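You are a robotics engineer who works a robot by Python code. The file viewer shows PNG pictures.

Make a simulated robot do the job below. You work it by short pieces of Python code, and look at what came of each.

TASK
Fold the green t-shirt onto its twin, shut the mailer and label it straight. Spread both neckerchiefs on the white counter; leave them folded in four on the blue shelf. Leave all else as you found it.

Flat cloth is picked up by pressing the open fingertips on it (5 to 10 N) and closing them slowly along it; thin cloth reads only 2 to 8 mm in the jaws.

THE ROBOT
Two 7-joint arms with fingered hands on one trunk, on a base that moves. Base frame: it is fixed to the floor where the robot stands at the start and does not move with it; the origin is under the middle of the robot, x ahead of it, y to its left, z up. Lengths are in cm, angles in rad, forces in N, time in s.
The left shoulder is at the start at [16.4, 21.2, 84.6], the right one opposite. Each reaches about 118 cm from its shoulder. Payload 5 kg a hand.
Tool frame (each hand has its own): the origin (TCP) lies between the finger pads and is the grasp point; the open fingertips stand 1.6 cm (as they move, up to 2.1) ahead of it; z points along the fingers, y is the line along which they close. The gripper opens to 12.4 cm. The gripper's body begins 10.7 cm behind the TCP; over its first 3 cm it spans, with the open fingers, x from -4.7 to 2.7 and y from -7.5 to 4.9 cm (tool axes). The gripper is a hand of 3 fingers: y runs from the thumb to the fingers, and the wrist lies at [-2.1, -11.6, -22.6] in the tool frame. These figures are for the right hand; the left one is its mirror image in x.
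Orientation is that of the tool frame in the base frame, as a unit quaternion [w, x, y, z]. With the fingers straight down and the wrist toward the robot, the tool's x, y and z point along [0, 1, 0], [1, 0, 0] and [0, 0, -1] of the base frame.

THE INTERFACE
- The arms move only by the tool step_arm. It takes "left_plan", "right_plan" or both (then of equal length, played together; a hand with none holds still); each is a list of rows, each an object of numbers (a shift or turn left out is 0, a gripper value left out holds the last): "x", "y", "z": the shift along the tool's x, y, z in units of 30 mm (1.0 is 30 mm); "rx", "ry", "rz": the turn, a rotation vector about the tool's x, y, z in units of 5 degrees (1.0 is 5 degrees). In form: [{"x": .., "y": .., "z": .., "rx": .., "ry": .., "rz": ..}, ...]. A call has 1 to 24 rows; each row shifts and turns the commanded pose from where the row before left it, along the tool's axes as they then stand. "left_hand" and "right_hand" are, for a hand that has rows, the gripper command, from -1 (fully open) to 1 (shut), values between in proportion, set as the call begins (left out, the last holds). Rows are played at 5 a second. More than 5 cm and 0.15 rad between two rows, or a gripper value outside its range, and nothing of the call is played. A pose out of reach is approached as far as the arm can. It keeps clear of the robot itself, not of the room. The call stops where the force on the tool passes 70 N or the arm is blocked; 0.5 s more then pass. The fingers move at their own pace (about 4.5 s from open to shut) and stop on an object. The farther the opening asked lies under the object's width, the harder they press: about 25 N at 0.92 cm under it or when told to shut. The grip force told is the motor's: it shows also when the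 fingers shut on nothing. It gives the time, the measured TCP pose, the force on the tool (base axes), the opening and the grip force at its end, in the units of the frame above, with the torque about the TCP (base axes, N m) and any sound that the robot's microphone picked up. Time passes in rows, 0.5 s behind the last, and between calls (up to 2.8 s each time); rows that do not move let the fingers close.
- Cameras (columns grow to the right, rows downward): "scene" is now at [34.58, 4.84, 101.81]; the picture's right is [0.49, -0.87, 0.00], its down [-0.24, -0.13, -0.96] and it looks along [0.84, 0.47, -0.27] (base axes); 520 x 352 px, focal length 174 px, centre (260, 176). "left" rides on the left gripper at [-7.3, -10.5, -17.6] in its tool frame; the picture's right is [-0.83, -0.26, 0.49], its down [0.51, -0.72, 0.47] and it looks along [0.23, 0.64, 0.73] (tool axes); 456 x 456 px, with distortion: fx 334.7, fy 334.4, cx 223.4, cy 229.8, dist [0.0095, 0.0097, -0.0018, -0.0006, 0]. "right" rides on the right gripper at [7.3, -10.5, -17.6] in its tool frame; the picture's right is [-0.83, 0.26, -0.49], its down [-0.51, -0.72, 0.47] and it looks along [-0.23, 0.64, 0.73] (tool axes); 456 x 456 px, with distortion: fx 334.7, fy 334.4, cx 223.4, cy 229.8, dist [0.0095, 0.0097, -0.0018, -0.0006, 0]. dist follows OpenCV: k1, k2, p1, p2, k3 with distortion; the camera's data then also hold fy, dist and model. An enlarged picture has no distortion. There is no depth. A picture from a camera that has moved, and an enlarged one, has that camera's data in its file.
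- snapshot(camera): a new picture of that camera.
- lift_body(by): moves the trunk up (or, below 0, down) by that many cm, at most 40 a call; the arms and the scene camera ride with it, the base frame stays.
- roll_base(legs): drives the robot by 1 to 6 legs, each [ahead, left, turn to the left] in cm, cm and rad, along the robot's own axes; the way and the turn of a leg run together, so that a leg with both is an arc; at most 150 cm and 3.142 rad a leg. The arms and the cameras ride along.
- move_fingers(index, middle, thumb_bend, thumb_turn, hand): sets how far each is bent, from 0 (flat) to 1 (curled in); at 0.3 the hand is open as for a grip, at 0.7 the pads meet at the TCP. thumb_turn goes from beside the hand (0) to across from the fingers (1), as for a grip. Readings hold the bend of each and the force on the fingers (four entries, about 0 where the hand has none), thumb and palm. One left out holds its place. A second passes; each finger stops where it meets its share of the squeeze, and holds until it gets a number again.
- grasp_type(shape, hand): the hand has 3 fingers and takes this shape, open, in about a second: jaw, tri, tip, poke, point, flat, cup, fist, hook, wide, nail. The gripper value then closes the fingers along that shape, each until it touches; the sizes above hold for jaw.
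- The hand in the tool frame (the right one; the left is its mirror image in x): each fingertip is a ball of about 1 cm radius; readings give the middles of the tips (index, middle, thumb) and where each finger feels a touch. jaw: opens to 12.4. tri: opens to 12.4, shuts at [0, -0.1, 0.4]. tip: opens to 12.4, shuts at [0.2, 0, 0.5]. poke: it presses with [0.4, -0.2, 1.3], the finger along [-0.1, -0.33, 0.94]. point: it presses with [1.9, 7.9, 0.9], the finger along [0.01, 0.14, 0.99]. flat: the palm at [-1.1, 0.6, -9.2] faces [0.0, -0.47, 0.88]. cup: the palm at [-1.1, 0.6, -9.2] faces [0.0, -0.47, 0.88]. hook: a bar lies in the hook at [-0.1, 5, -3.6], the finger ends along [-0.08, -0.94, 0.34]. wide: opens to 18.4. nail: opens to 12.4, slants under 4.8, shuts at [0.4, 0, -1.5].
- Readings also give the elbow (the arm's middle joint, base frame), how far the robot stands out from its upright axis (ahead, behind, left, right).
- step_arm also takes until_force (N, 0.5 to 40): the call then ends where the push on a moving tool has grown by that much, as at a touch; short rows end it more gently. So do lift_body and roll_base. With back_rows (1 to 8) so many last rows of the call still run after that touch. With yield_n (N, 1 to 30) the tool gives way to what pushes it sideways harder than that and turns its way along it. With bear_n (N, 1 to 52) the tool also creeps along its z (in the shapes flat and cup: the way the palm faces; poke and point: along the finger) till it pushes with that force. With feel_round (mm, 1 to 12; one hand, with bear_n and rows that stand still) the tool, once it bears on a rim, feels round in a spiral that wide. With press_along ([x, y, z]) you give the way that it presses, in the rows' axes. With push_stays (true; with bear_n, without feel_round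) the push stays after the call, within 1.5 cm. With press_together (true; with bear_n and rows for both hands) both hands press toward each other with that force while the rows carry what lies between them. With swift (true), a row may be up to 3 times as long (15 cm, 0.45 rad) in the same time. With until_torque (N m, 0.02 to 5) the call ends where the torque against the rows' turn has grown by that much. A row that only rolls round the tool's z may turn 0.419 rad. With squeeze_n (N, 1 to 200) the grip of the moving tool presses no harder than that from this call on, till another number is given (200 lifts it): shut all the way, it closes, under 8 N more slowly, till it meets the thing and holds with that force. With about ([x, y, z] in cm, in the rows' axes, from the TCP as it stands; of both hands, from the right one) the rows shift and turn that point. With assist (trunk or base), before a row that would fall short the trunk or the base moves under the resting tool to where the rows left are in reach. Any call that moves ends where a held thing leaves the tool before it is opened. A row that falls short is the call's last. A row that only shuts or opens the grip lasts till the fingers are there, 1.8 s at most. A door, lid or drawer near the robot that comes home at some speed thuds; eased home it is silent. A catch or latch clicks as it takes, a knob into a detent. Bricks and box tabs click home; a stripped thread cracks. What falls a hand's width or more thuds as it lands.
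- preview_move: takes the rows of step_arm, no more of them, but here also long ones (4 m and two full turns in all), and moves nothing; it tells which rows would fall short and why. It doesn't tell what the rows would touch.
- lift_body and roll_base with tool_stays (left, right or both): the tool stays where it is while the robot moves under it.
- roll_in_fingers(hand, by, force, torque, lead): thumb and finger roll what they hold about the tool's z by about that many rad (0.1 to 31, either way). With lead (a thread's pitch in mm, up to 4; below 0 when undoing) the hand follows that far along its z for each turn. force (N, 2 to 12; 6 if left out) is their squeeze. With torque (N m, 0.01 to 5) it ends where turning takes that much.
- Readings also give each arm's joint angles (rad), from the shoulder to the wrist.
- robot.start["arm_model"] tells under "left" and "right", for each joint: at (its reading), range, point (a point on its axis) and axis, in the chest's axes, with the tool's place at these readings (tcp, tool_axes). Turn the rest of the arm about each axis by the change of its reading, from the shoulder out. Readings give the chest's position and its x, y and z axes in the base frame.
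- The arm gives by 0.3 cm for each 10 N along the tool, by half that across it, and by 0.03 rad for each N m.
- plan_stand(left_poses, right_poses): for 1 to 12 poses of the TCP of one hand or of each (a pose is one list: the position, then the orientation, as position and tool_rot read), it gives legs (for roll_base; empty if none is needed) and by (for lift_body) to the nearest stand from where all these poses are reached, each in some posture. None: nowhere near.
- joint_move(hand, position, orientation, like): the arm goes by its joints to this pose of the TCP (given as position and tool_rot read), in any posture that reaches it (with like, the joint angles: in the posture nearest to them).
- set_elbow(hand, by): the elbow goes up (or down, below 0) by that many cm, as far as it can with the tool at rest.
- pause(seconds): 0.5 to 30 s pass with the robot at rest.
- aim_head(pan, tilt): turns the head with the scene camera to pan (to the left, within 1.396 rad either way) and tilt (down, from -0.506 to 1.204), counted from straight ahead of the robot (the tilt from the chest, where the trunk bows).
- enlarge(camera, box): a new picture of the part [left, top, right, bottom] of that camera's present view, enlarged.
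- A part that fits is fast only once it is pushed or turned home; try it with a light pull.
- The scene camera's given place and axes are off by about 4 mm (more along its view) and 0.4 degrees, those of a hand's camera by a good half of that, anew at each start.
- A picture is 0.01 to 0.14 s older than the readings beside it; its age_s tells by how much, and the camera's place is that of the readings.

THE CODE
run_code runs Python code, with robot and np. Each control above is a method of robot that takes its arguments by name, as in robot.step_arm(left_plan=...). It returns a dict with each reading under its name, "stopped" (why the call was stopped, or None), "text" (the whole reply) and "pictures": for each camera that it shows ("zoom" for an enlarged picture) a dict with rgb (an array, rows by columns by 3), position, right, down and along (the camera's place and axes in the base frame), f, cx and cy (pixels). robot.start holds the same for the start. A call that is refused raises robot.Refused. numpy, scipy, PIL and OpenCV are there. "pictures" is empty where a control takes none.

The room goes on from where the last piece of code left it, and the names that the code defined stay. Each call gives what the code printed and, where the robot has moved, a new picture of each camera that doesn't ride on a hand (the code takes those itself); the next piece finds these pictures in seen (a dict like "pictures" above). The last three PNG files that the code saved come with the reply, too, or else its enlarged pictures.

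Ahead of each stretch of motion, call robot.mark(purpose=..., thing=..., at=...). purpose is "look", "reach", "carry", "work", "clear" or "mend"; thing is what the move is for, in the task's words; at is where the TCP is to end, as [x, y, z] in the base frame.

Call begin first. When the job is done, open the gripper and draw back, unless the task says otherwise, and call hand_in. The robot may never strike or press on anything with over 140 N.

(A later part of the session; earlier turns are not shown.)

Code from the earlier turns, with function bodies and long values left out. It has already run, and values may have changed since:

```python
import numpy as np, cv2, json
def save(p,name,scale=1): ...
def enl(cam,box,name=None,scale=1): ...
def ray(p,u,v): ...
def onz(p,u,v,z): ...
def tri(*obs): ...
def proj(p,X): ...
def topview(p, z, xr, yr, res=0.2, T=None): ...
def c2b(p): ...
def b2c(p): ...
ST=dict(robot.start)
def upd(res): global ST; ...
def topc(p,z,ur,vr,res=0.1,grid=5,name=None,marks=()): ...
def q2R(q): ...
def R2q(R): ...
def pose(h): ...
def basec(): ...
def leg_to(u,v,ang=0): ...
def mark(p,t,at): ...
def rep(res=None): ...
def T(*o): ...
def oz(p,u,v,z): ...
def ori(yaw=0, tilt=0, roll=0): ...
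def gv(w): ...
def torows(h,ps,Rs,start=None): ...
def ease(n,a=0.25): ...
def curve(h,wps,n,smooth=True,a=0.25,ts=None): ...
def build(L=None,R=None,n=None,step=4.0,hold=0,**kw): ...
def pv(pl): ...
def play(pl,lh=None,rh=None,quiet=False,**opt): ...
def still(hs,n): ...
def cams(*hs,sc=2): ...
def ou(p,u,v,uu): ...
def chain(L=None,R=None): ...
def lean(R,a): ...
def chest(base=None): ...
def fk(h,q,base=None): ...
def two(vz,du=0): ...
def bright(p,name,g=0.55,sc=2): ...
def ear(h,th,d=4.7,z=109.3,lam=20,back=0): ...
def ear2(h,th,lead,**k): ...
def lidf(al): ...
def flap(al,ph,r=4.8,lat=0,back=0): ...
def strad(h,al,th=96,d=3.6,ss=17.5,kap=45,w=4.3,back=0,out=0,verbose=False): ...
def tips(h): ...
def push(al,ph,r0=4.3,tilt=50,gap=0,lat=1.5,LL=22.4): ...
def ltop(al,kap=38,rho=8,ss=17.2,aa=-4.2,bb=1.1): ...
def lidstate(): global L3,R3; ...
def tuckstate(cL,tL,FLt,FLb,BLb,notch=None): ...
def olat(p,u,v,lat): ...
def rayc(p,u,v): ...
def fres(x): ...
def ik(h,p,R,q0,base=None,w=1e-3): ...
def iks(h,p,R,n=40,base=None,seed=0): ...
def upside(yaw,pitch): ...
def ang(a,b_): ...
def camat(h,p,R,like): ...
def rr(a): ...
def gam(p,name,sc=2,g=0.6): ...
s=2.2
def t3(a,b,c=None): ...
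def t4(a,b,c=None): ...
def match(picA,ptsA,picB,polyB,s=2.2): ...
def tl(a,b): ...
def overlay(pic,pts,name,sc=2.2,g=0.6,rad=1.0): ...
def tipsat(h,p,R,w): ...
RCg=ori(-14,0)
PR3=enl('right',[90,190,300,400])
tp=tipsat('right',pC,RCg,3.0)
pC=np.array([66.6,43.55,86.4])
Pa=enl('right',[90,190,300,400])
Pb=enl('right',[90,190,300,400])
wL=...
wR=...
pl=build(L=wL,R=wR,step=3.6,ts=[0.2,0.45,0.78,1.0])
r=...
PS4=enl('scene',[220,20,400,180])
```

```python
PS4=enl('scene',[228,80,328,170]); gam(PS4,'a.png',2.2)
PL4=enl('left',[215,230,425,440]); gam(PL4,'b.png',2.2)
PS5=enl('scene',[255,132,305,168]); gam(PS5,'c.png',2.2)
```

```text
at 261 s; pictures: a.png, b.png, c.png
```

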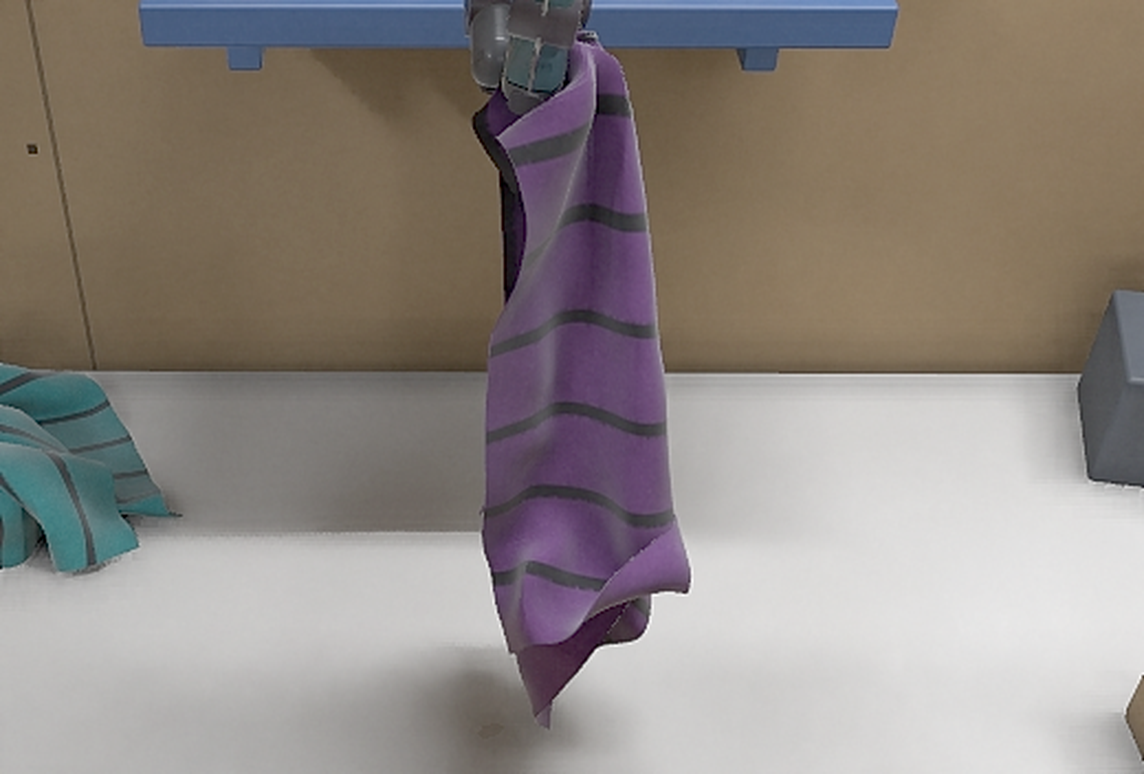

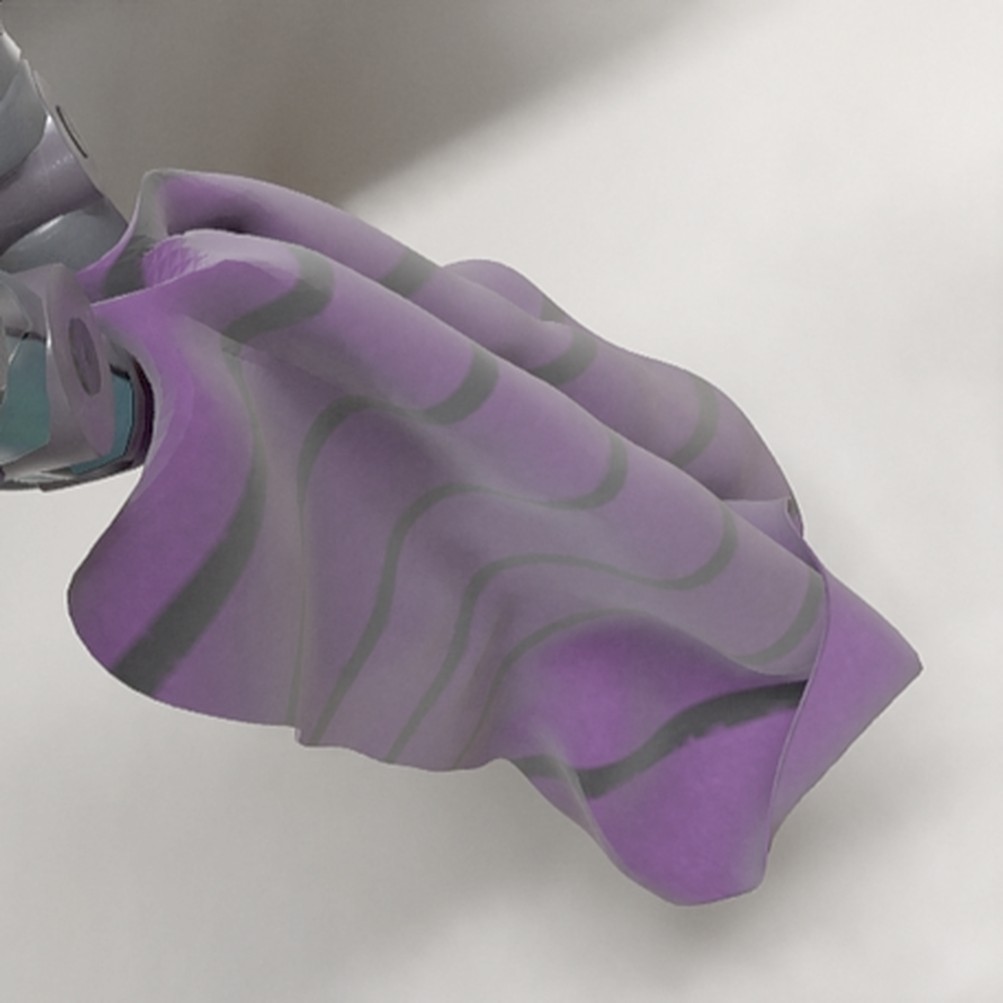

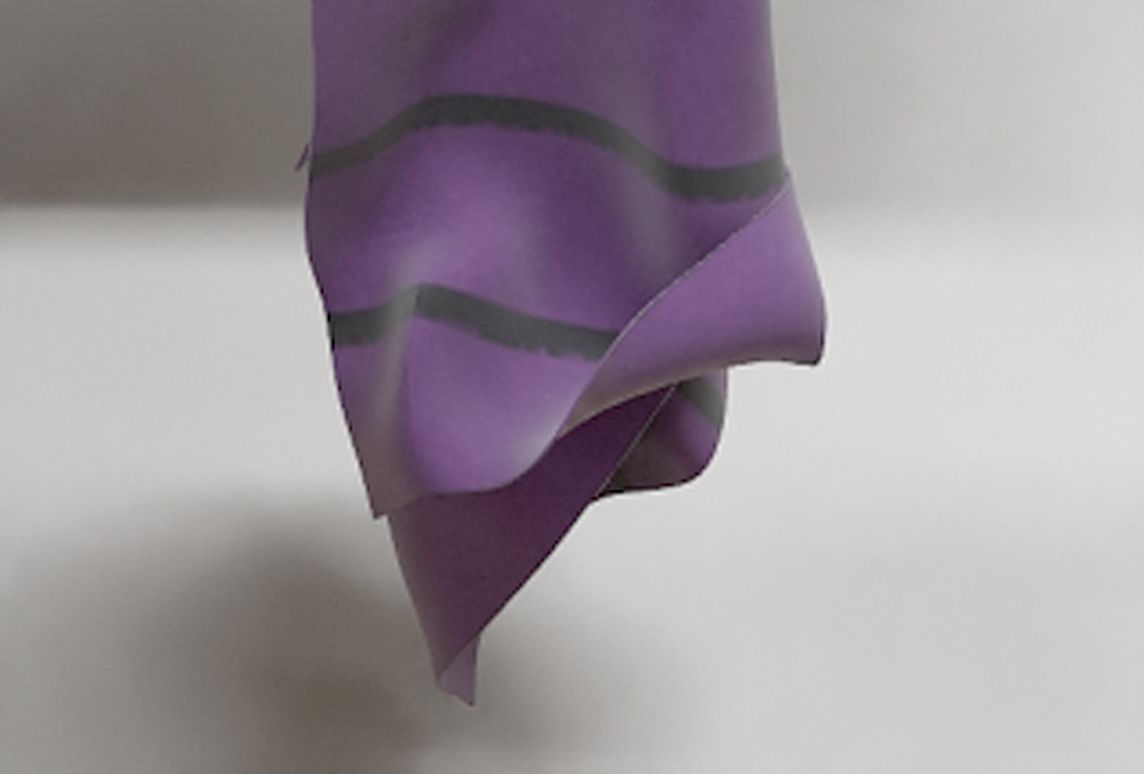

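```python
def match(picA,ptsA,picB,polyB,s=2.2,zr=(83.5,125),e0=0.05):
    polyB=np.array(polyB,float); d=np.r_[0,np.cumsum(np.linalg.norm(np.diff(polyB,axis=0),axis=1))]
    t=np.linspace(0,d[-1],150); Q=np.stack([np.interp(t,d,polyB[:,i]) for i in range(2)],1)
    out=[]
    for a in ptsA:
        best=None
        for qq in Q:
            p,e=T((picA,a[0]/s,a[1]/s),(picB,qq[0]/s,qq[1]/s))
            if zr[0]<p[2]<zr[1] and (best is None or abs(e[0]-e0)<best[0]): best=(abs(e[0]-e0),p,qq)
        if best is None: print(a,None); continue
        print(a,np.round(best[1],1),np.round(best[0],2),np.round(best[2])); out.append(best[1])
    return out
def tt(*obs):
    p,e=T(*[(o[0],o[1]/s,o[2]/s) for o in obs]); return np.round(p,1),e
print('s1',tt((PS4,513,158),(PL4,130,683)))
print('s3',tt((PS4,490,352),(PL4,310,743)))
print('s4',tt((PS4,487,438),(PL4,392,762)))
print('s5',tt((PS5,312,165),(PL4,462,768)))
print('s6',tt((PS5,330,328),(PL4,520,765)))
print('s6 ridge',tt((PS5,420,298),(PL4,590,787)))
for q in ((680,903),(762,885),(620,860),(590,830)): print('C?',q,tt((PS5,375,518),(PL4,*q)))
print('curl tip',tt((PS5,822,362),(PL4,922,665)),'curl top',tt((PS5,790,172),(PL4,822,580)))
print('A ray',[np.round(ou(PS5,298/s,168/s,u),1) for u in (88,91,94)])
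print('D ray',[np.round(ou(PS5,472/s,705/s,u),1) for u in (85,87,89,91)])
print('C ray',[np.round(ou(PS5,375/s,518/s,u),1) for u in (80,82,85,87)])
```

```text
s1 (array([ 84.3,  14.8, 116.9]), [0.07, 0.07])
s3 (array([ 84.6,  15.2, 109.4]), [0.02, 0.02])
s4 (array([ 84.7,  15.1, 105.5]), [0.08, 0.08])
s5 (array([ 85. ,  14.9, 101.6]), [0.18, 0.18])
s6 (array([85.3, 14.5, 97.8]), [0.14, 0.14])
s6 ridge (array([84.1, 13. , 99.5]), [0.18, 0.18])
C? (680, 903) (array([82.1, 13.3, 96.2]), [0.6, 0.6])
C? (762, 885) (array([82. , 12.5, 96. ]), [1.48, 1.48])
C? (620, 860) (array([83.2, 13.8, 95.3]), [0.07, 0.07])
C? (590, 830) (array([84. , 13.9, 94.7]), [0.19, 0.19])
curl tip (array([83.9,  6. , 98.2]), [0.23, 0.23]) curl top (array([ 85.5,   6.8, 101.1]), [0.2, 0.2])
A ray [array([88. , 15.2, 99.3]), array([91., 15., 97.]), array([94. , 14.9, 94.8])]
D ray [array([85. , 11.6, 88.9]), array([87. , 11.3, 86.9]), array([89. , 11.1, 84.9]), array([91. , 10.8, 82.9])]
C ray [array([80. , 14.1, 98.3]), array([82. , 13.9, 96.4]), array([85. , 13.7, 93.7]), array([87. , 13.5, 91.9])]
at 261 s; pictures: none, as the robot has not moved
```

```python
pG=np.array([83.5,13.2,96.4])
for yaw,ln in ((90,55),(80,50),(90,40)):
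    RG=lean(ori(yaw,0),ln); pre=pG-6.5*RG[:,2]
    print(yaw,ln,np.round(RG.T,2).tolist(),np.round(pre,1))
    pl=build(R=[(np.array([80,-6,110]),lean(ori(yaw*0.5,0),ln*0.45)),(pre+np.array([-1,-3,1]),lean(ori(yaw*0.95,0),ln*0.95)),(pre,RG),(pG,RG)],step=4); pv(pl)
    q,e=ik('right',pG,RG,np.array(ST['right_joint angles'])); print(np.round(q,2),round(e,2),np.round(fk('right',q)[2][3]))
print(ST['right_joint angles'],ST['left_joint angles'])
```

```text
90 55 [[-0.57, 0.0, -0.82], [0.0, 1.0, 0.0], [0.82, 0.0, -0.57]] [ 78.2  13.2 100.1]
preview 18 rows: every row is in reach
right fingertips at the last pose, as now bent (base frame): [[69.9, 47.4, 95.4], [71.2, 47.7, 97.5], [70.9, 46.3, 96.3]]
[ 1.9   0.91 -1.77  2.18  0.33 -0.59  0.02] 0.0 [ 51. -39. 121.]
80 50 [[-0.63, 0.17, -0.75], [0.11, 0.98, 0.13], [0.77, 0.0, -0.64]] [ 78.5  13.2 100.6]
preview 17 rows: every row is in reach
right fingertips at the last pose, as now bent (base frame): [[69.9, 47.5, 95.5], [71.5, 47.5, 97.4], [70.8, 46.2, 96.2]]
[ 1.83  0.92 -1.7   2.18  0.31 -0.61  0.19] 0.0 [ 51. -39. 119.]
90 40 [[-0.77, 0.0, -0.64], [0.0, 1.0, 0.0], [0.64, 0.0, -0.77]] [ 79.3  13.2 101.4]
preview 17 rows: every row is in reach
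right fingertips at the last pose, as now bent (base frame): [[69.7, 47.3, 95.4], [71.5, 47.8, 97.1], [70.9, 46.2, 96.2]]
[ 2.01  0.88 -1.8   2.09  0.89 -0.56 -0.23] 0.0 [ 53. -38. 124.]
[2.19, 1.037, -1.414, 1.873, 1.262, -1.401, 0.843] [1.991, 0.401, -1.166, 1.768, 0.979, -1.766, 1.173]
at 261 s; pictures: scene
```

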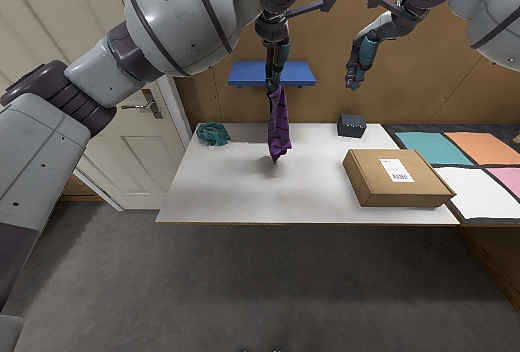

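```python
yaw,ln=80,52
RG=lean(ori(yaw,0),ln); pre=pG-6.0*RG[:,2]
pl=build(R=[(np.array([80,-6,110]),lean(ori(yaw*0.5,0),ln*0.45)),(pre+np.array([-1,-3,1]),lean(ori(yaw*0.95,0),ln*0.95)),(pre,RG)],step=4)
r=pv(pl)
if 'every row is in reach' in r['text']:
    mark('mend','purple neckerchief (take its second corner again)',pG)
    r=play(pl,rh=gv(4.2))
L4,R4=cams('left','right')
PR4=enl('right',[90,170,320,400]); tp=tipsat('right',pG,RG,4.2); print(tp); overlay(PR4,tp,'a.png')
PL5=enl('left',[290,300,450,456]); overlay(PL5,tp,'b.png')
```

```text
preview 15 rows: every row is in reach
right fingertips at the last pose, as now bent (base frame): [[65.6, 45.5, 99.2], [67.1, 45.5, 101.2], [66.5, 44.2, 99.9]]
  > right joints allow a turn about the tool's z of: [3.491, -4.189]
left p [ 87.92  13.39 119.84] y [ 1. -0. -0.] z [-0.  0. -1.] F [-0.36 -1.27  0.  ] w 0.0 g 24.8 ff [0.0, 0.1, 0.1, 0.0, 0.0, 0.0]
right p [ 78.69  13.16 100.03] y [0.11 0.98 0.14] z [ 0.79  0.   -0.61] F [-0.8 -0.3 -0.1] w 4.27 g 0.1 ff [0.1, 0.0, 0.0, 0.1, 0.0, 0.0]
t 264.4 base [12.72 17.88  0.  ]
[[83.71 16.4  95.86]
 [85.17 15.98 97.72]
 [83.47 10.05 95.72]]
at 264 s; pictures: scene, right.png, a.png, b.png
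```

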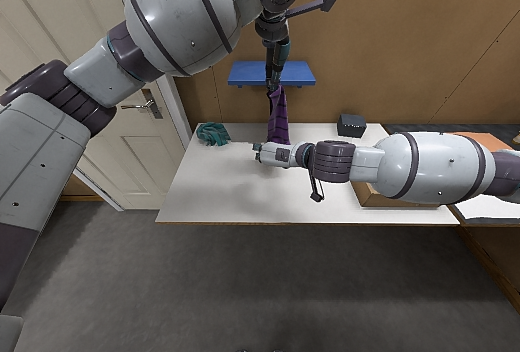

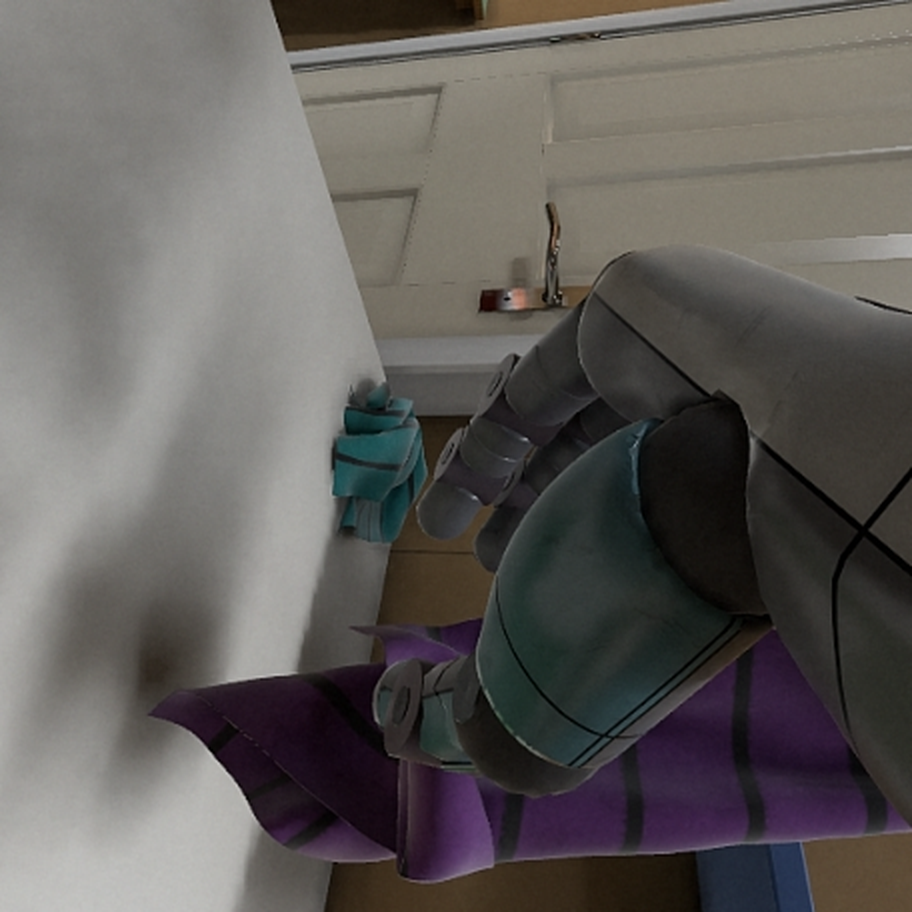

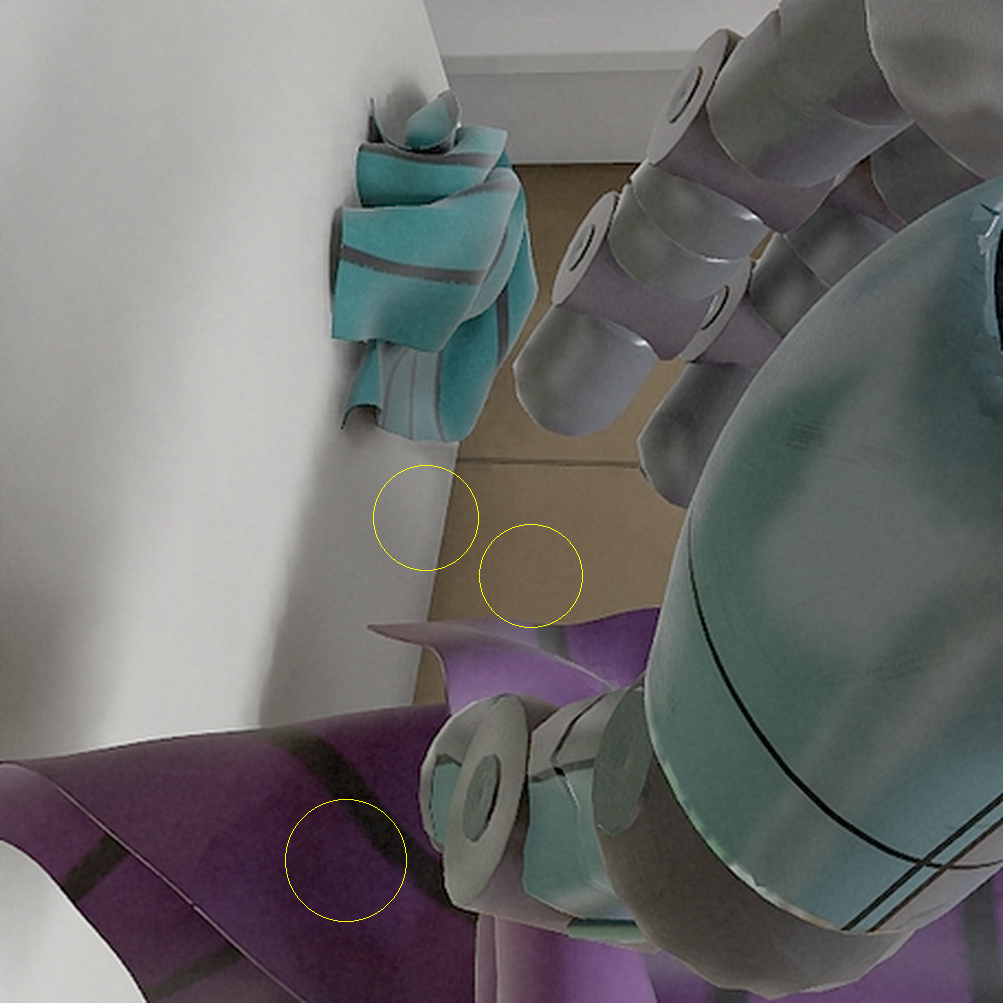

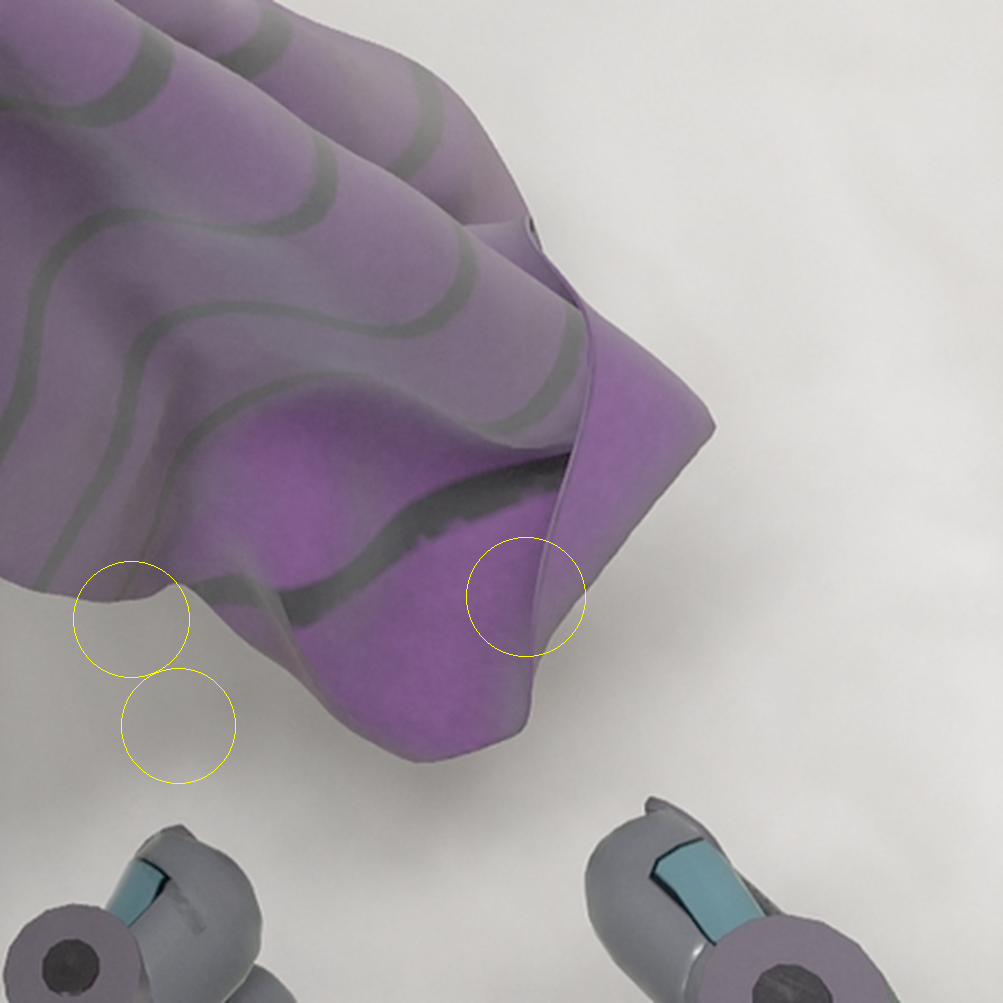

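```python
print('C',tt((PS5,375,518),(PR4,369,627)))
print('s6',tt((PS5,330,328),(PR4,552,626)),tt((PL5,185,588),(PR4,552,626)))
print('D',tt((PS5,472,705),(R4,148/2*s,713/2*s)))
print('CD near C'); match(PR4,[(420,643),(443,665),(448,700)],PS5,[(375,518),(420,497),(500,487),(545,455),(600,365),(700,260)])
print('CD near C (left)'); match(PR4,[(420,643),(443,665),(448,700)],PL5,[(260,645),(330,712),(420,762),(520,735),(535,660),(550,540),(590,370)])
print('Dflap s6',tt((PR4,275,735),(PS5,380,480)), [np.round(ou(PR4,275/s,735/s,u),1) for u in (85,86,87,88)])
pG=np.array([83.6,13.7,95.8]); RG2=lean(ori(80,0),64)
tp=tipsat('right',pG,RG2,3.2); print(tp); overlay(PR4,tp,'a.png'); overlay(PL5,tp,'b.png'); overlay(PS5,tp,'c.png')
```

```text
C (array([83. , 13.9, 95.5]), [0.04, 0.04])
s6 (array([84.6, 14.7, 98.4]), [0.04, 0.04]) (array([85.1, 14.9, 98.3]), [0.1, 0.1])
D (array([88.3, 11.3, 85.2]), [0.27, 0.27])
CD near C
(420, 643) [82.1 13.2 96.7] 0.0 [417. 498.]
(443, 665) [81.6 12.7 97.4] 0.0 [455. 493.]
(448, 700) [81.5 12.  97.6] 0.0 [493. 488.]
CD near C (left)
(420, 643) [82.9 13.7 96.4] 0.0 [332. 713.]
(443, 665) [82.3 13.  97.1] 0.0 [380. 740.]
(448, 700) [81.7 12.2 97.5] 0.0 [437. 757.]
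Dflap s6 (array([87.7, 13.4, 92.3]), [0.02, 0.02]) [array([85. , 12.5, 93.4]), array([86. , 12.8, 93. ]), array([87. , 13.2, 92.6]), array([88. , 13.5, 92.2])]
[[83.88 16.41 95.23]
 [84.92 15.99 97.36]
 [83.75 11.04 95.2 ]]
at 264 s; pictures: a.png, b.png, c.png
```

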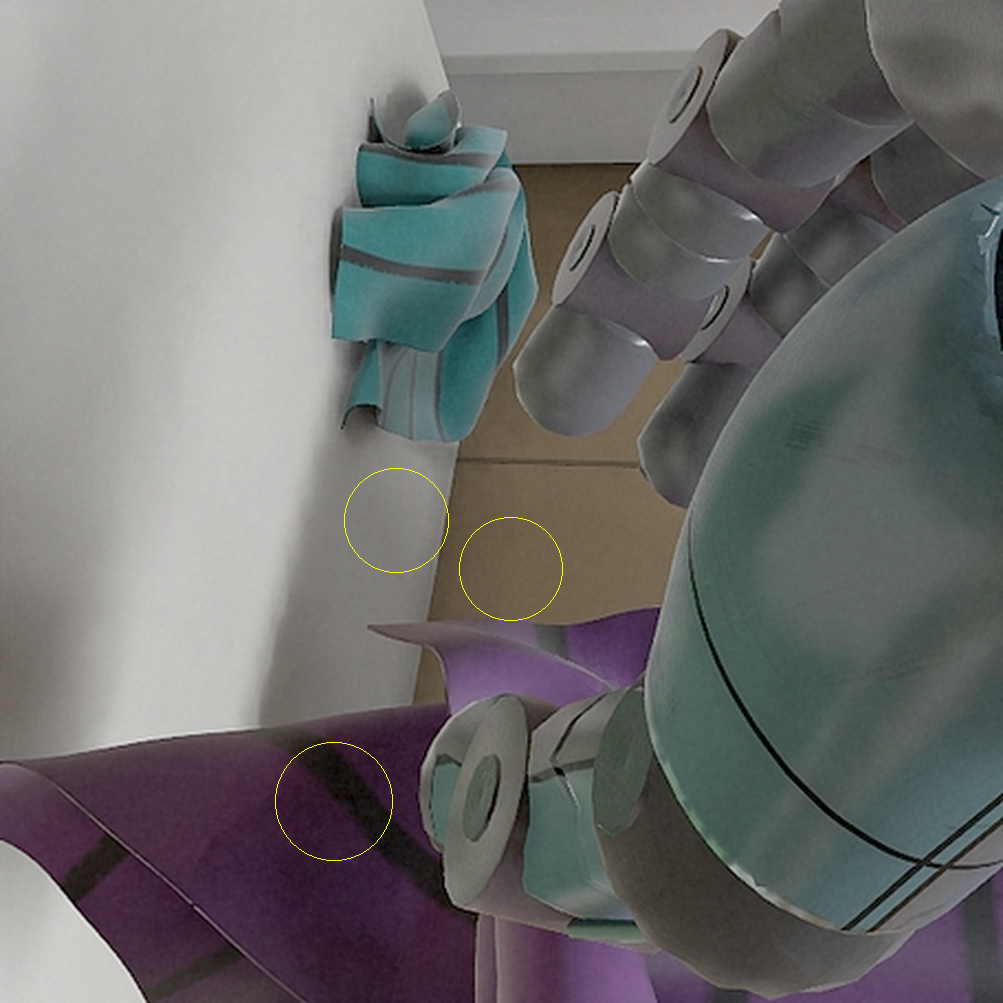

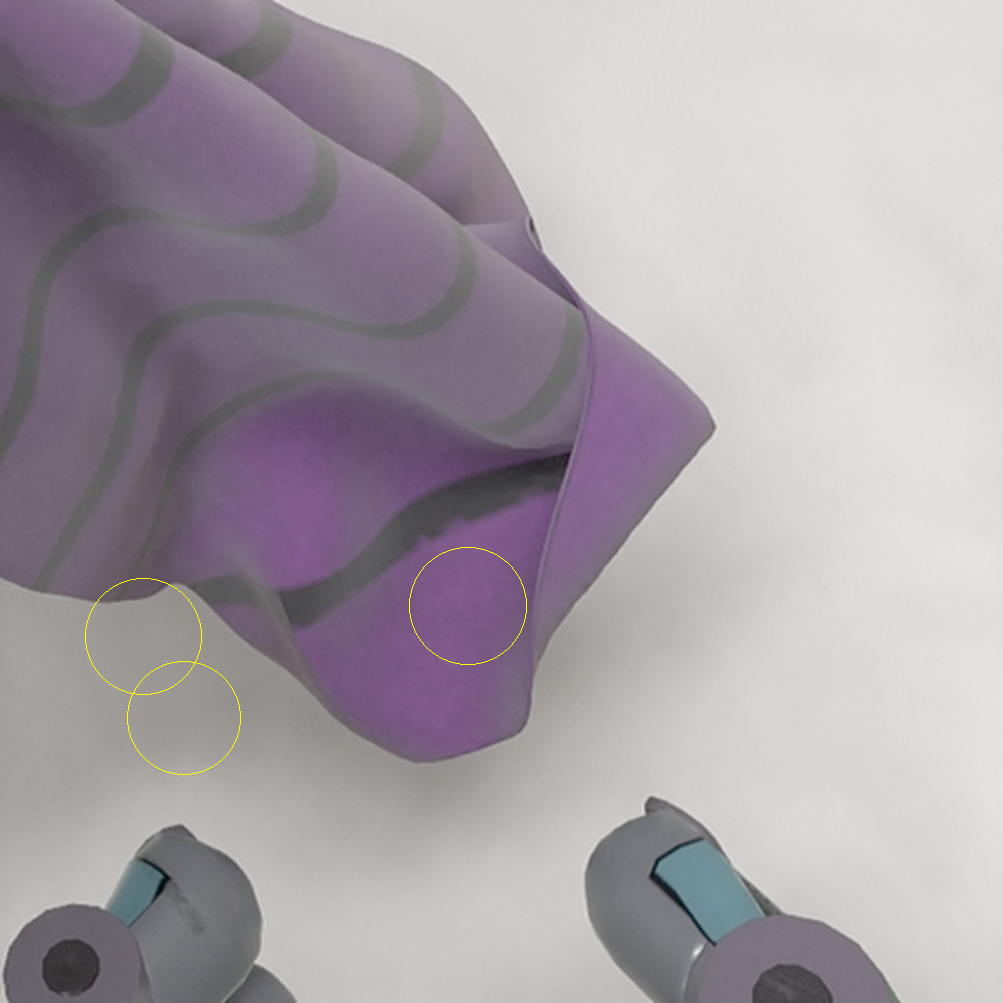

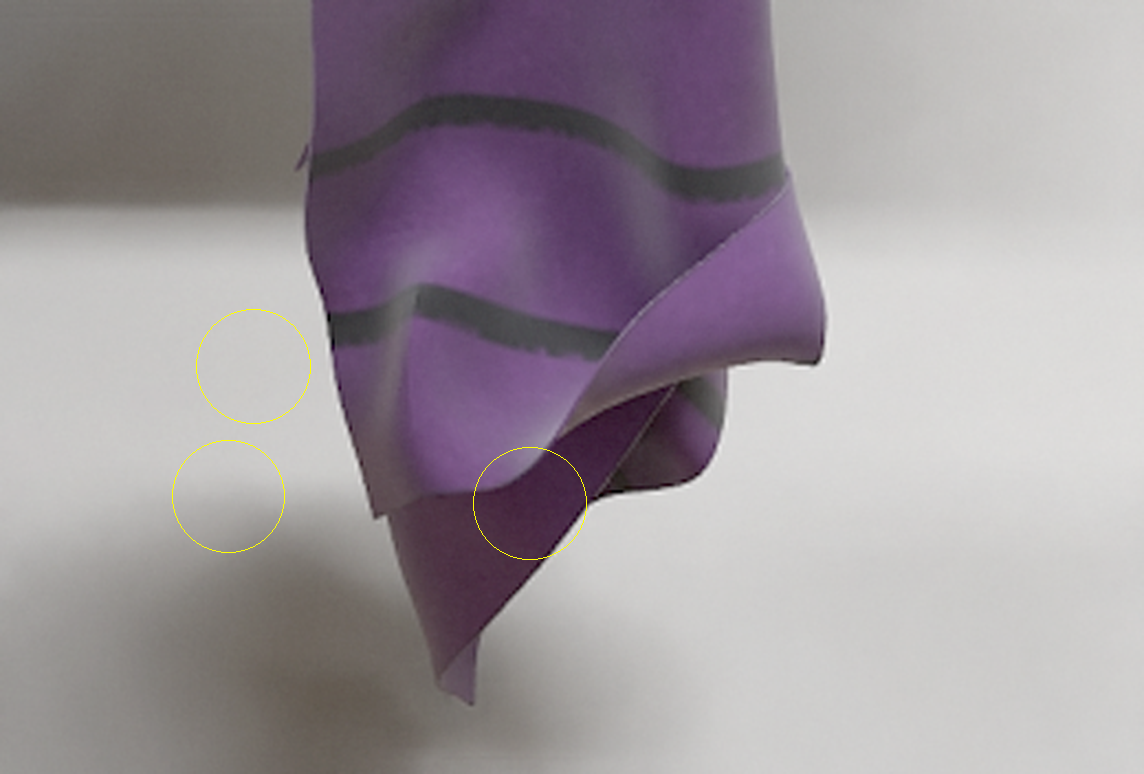

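```python
RG2=lean(ori(82,0),73); pG=np.array([83.3,13.7,97.0])
pl=build(R=[(np.array([79.3,13.5,96.6]),lean(ori(81,0),66)),(np.array([81.3,13.7,95.6]),RG2),(pG,RG2)],step=1.5)
r=pv(pl)
if 'every row is in reach' in r['text']:
    r=play(pl,rh=gv(3.2))
Pa=enl('right',[130,200,310,380]); gam(Pa,'a.png',2.2)
Pb=enl('left',[290,300,450,456]); gam(Pb,'b.png',2.2)
```

```text
preview 8 rows: every row is in reach
right fingertips at the last pose, as now bent (base frame): [[69.0, 50.3, 96.6], [69.8, 50.2, 98.8], [71.4, 44.4, 96.5]]
  > right joints allow a turn about the tool's z of: [4.363, -3.665]
left p [ 87.95  13.43 119.8 ] y [ 1. -0. -0.] z [-0.  0. -1.] F [-0.46 -1.   -0.1 ] w 0.0 g 25.6 ff [0.1, 0.0, 0.0, 0.0, 0.1, 0.1]
right p [83.27 13.79 97.07] y [0.04 0.99 0.13] z [ 0.96  0.01 -0.3 ] F [-0.48 -0.33  0.6 ] w 3.14 g 0.0 ff [0.0, 0.1, 0.0, 0.0, 0.1, 0.1]
t 266.4 base [12.72 17.88  0.  ]
at 266 s; pictures: scene, a.png, b.png
```

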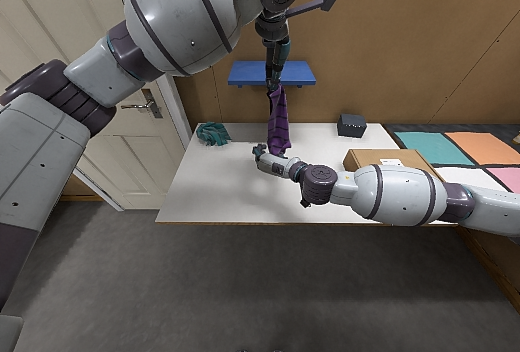

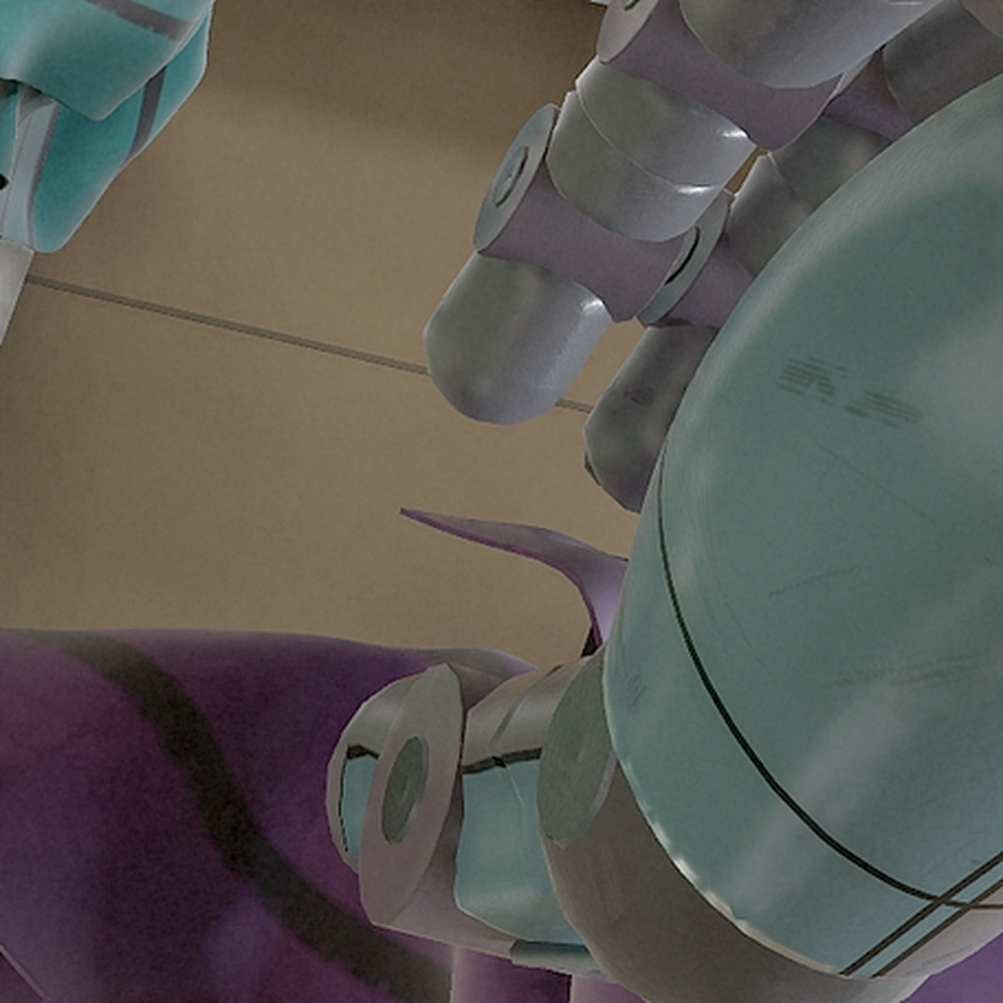

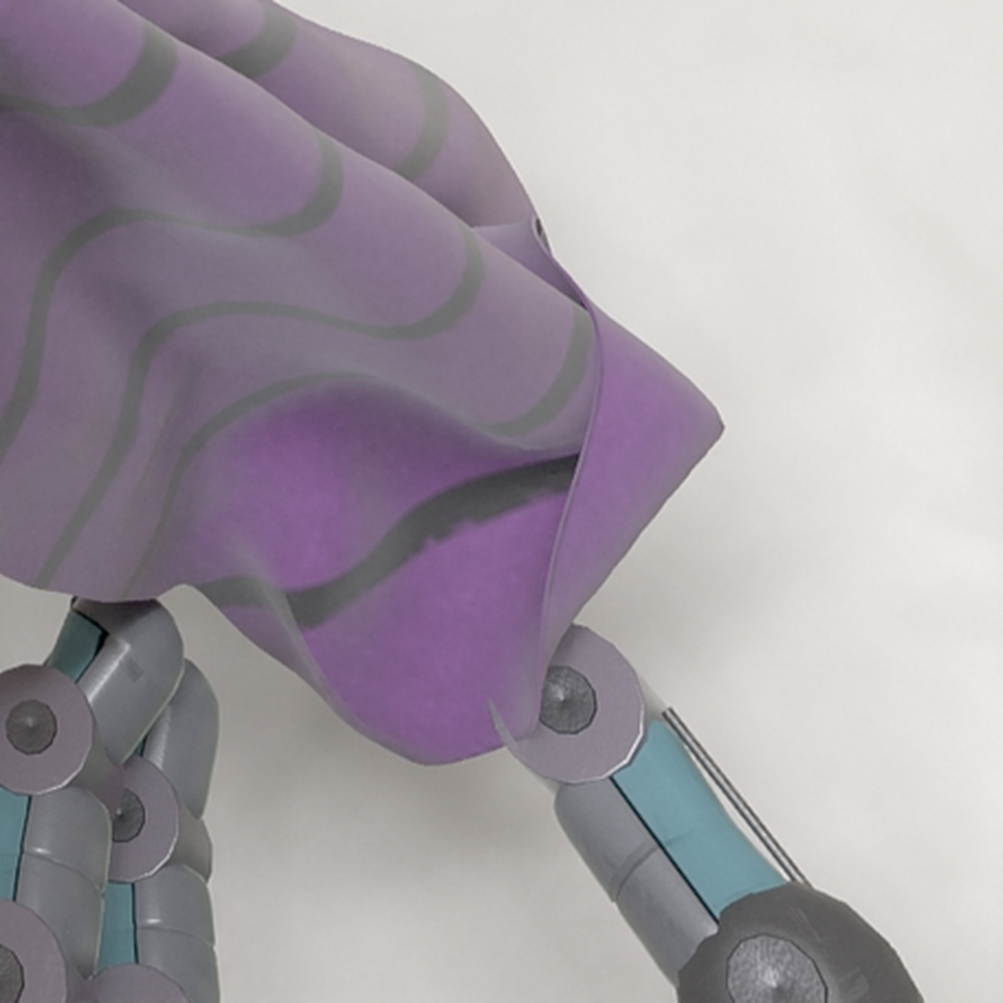

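```python
pl=build(R=[(pG+np.array([0.1,0.05,0.4]),RG2)],n=2,hold=6)
r=play(pl,rh=1)
Pa=enl('right',[130,200,310,380]); gam(Pa,'a.png',2.2)
Pb=enl('left',[290,300,450,456]); gam(Pb,'b.png',2.2)
```

```text
> right joints allow a turn about the tool's z of: [4.363, -3.665]
left p [ 87.95  13.42 119.81] y [ 1. -0. -0.] z [-0.  0. -1.] F [-0.1  -0.94  0.  ] w 0.0 g 24.8 ff [0.0, 0.0, 0.0, 0.1, 0.0, 0.0]
right p [83.45 13.7  97.37] y [0.05 0.99 0.13] z [ 0.96 -0.01 -0.29] F [-0.81  0.15  0.8 ] w 0.0 g 25.1 ff [0.1, 0.1, 0.0, 0.0, 0.1, 0.0]
t 268.4 base [12.72 17.88  0.  ]
at 269 s; pictures: scene, a.png, b.png
```

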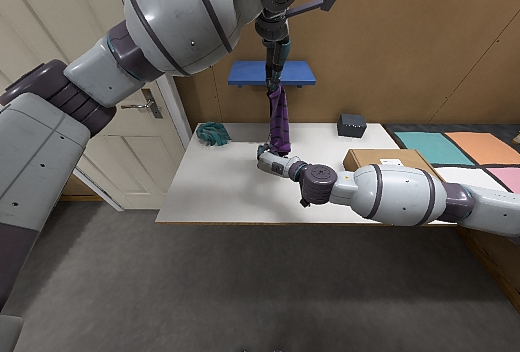

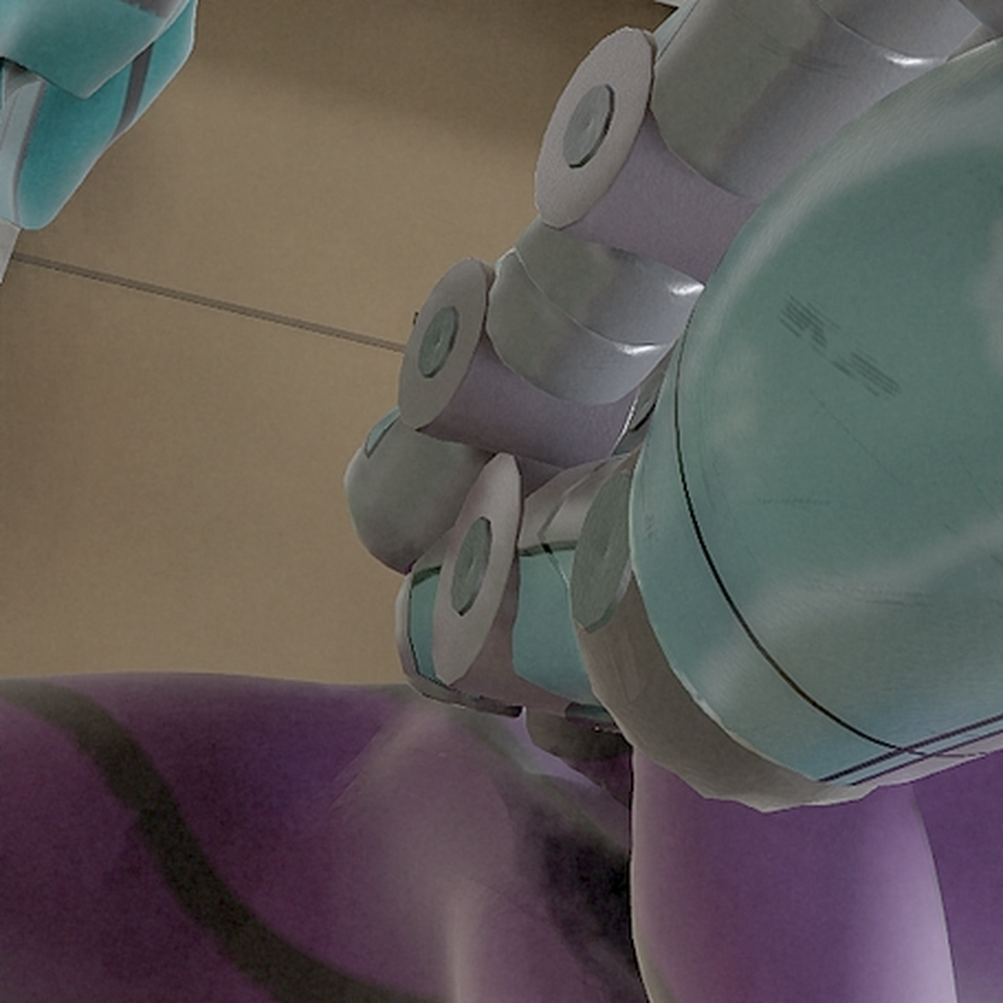

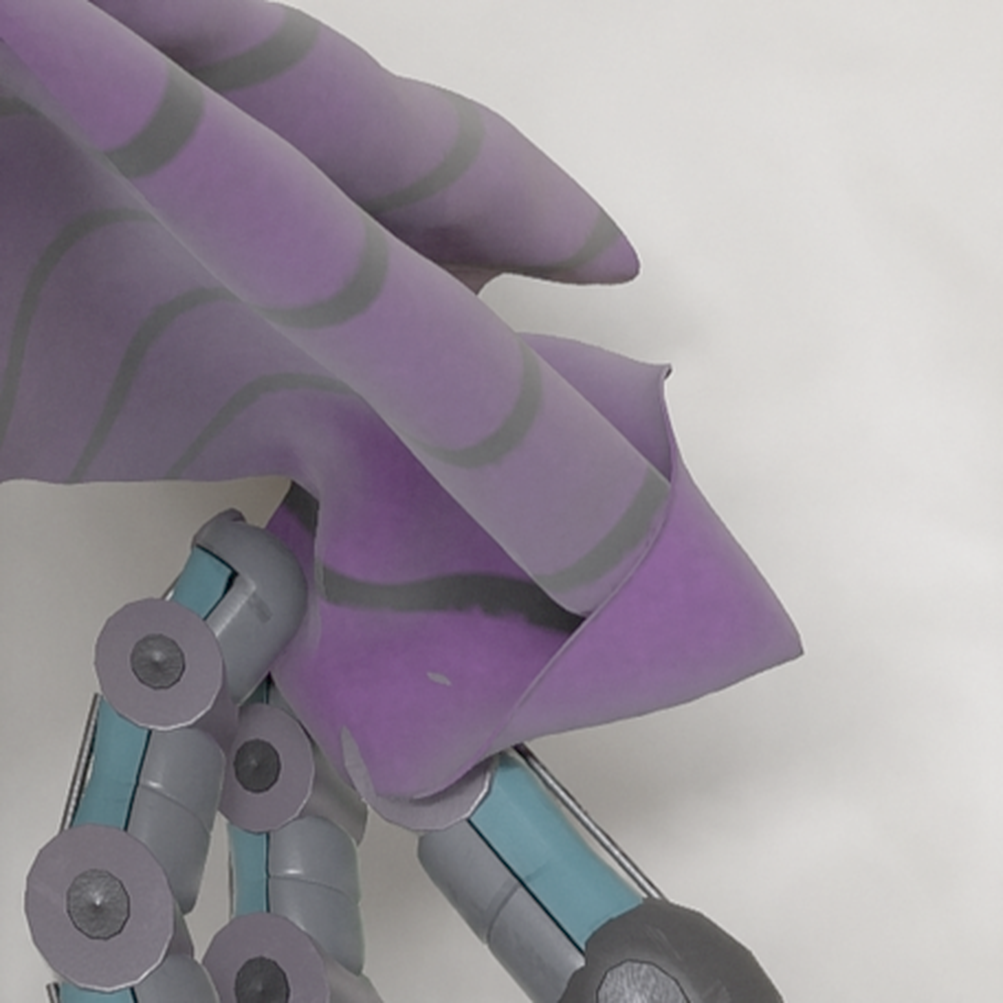

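```python
wR=[(np.array([81.5,6,99.8]),lean(ori(84,0),58)),(np.array([83,-3,105.3]),lean(ori(88,5),32)),(np.array([88,-8,115.5]),ori(95,10))]
wL=[(np.array([88,13.6,119]),ori(0,0)),(np.array([88,14,118]),ori(0,0)),(np.array([88,14.5,116]),ori(0,0))]
pl=build(L=wL,R=wR,step=2.8,ts=[0.28,0.62,1.0])
r=pv(pl)
if 'every row is in reach' in r['text']:
    mark('work','purple neckerchief (spread it)',[88,-8,115.5])
    r=play(pl)
L4,R4=cams('left','right')
PS4=enl('scene',[230,60,390,190]); gam(PS4,'a.png',2.2)
```

```text
preview 15 rows: every row is in reach
left fingertips at the last pose, as now bent (base frame): [[74.9, 49.9, 115.4], [73.7, 51.6, 115.5], [72.9, 49.9, 115.5]]
right fingertips at the last pose, as now bent (base frame): [[82.2, 29.2, 115.0], [84.6, 30.5, 115.0], [83.7, 29.0, 115.0]]
  > left joints allow a turn about the tool's z of: [3.665, -2.269]
  > right joints allow a turn about the tool's z of: [4.189, -1.745]
left p [ 87.99  14.53 116.01] y [ 1. -0.  0.] z [ 0.  0. -1.] F [-0.56 -0.73 -0.2 ] w 0.0 g 25.4 ff [0.0, 0.0, 0.0, 0.0, 0.1, 0.0]
right p [ 88.03  -8.07 115.5 ] y [-0.09  0.98  0.18] z [-0.02  0.17 -0.98] F [-0.45  0.21 -0.4 ] w 0.0 g 24.9 ff [0.1, 0.0, 0.0, 0.0, 0.0, 0.0]
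t 275.2 base [12.72 17.88  0.  ]
at 276 s; pictures: scene, left.png, right.png, a.png
```

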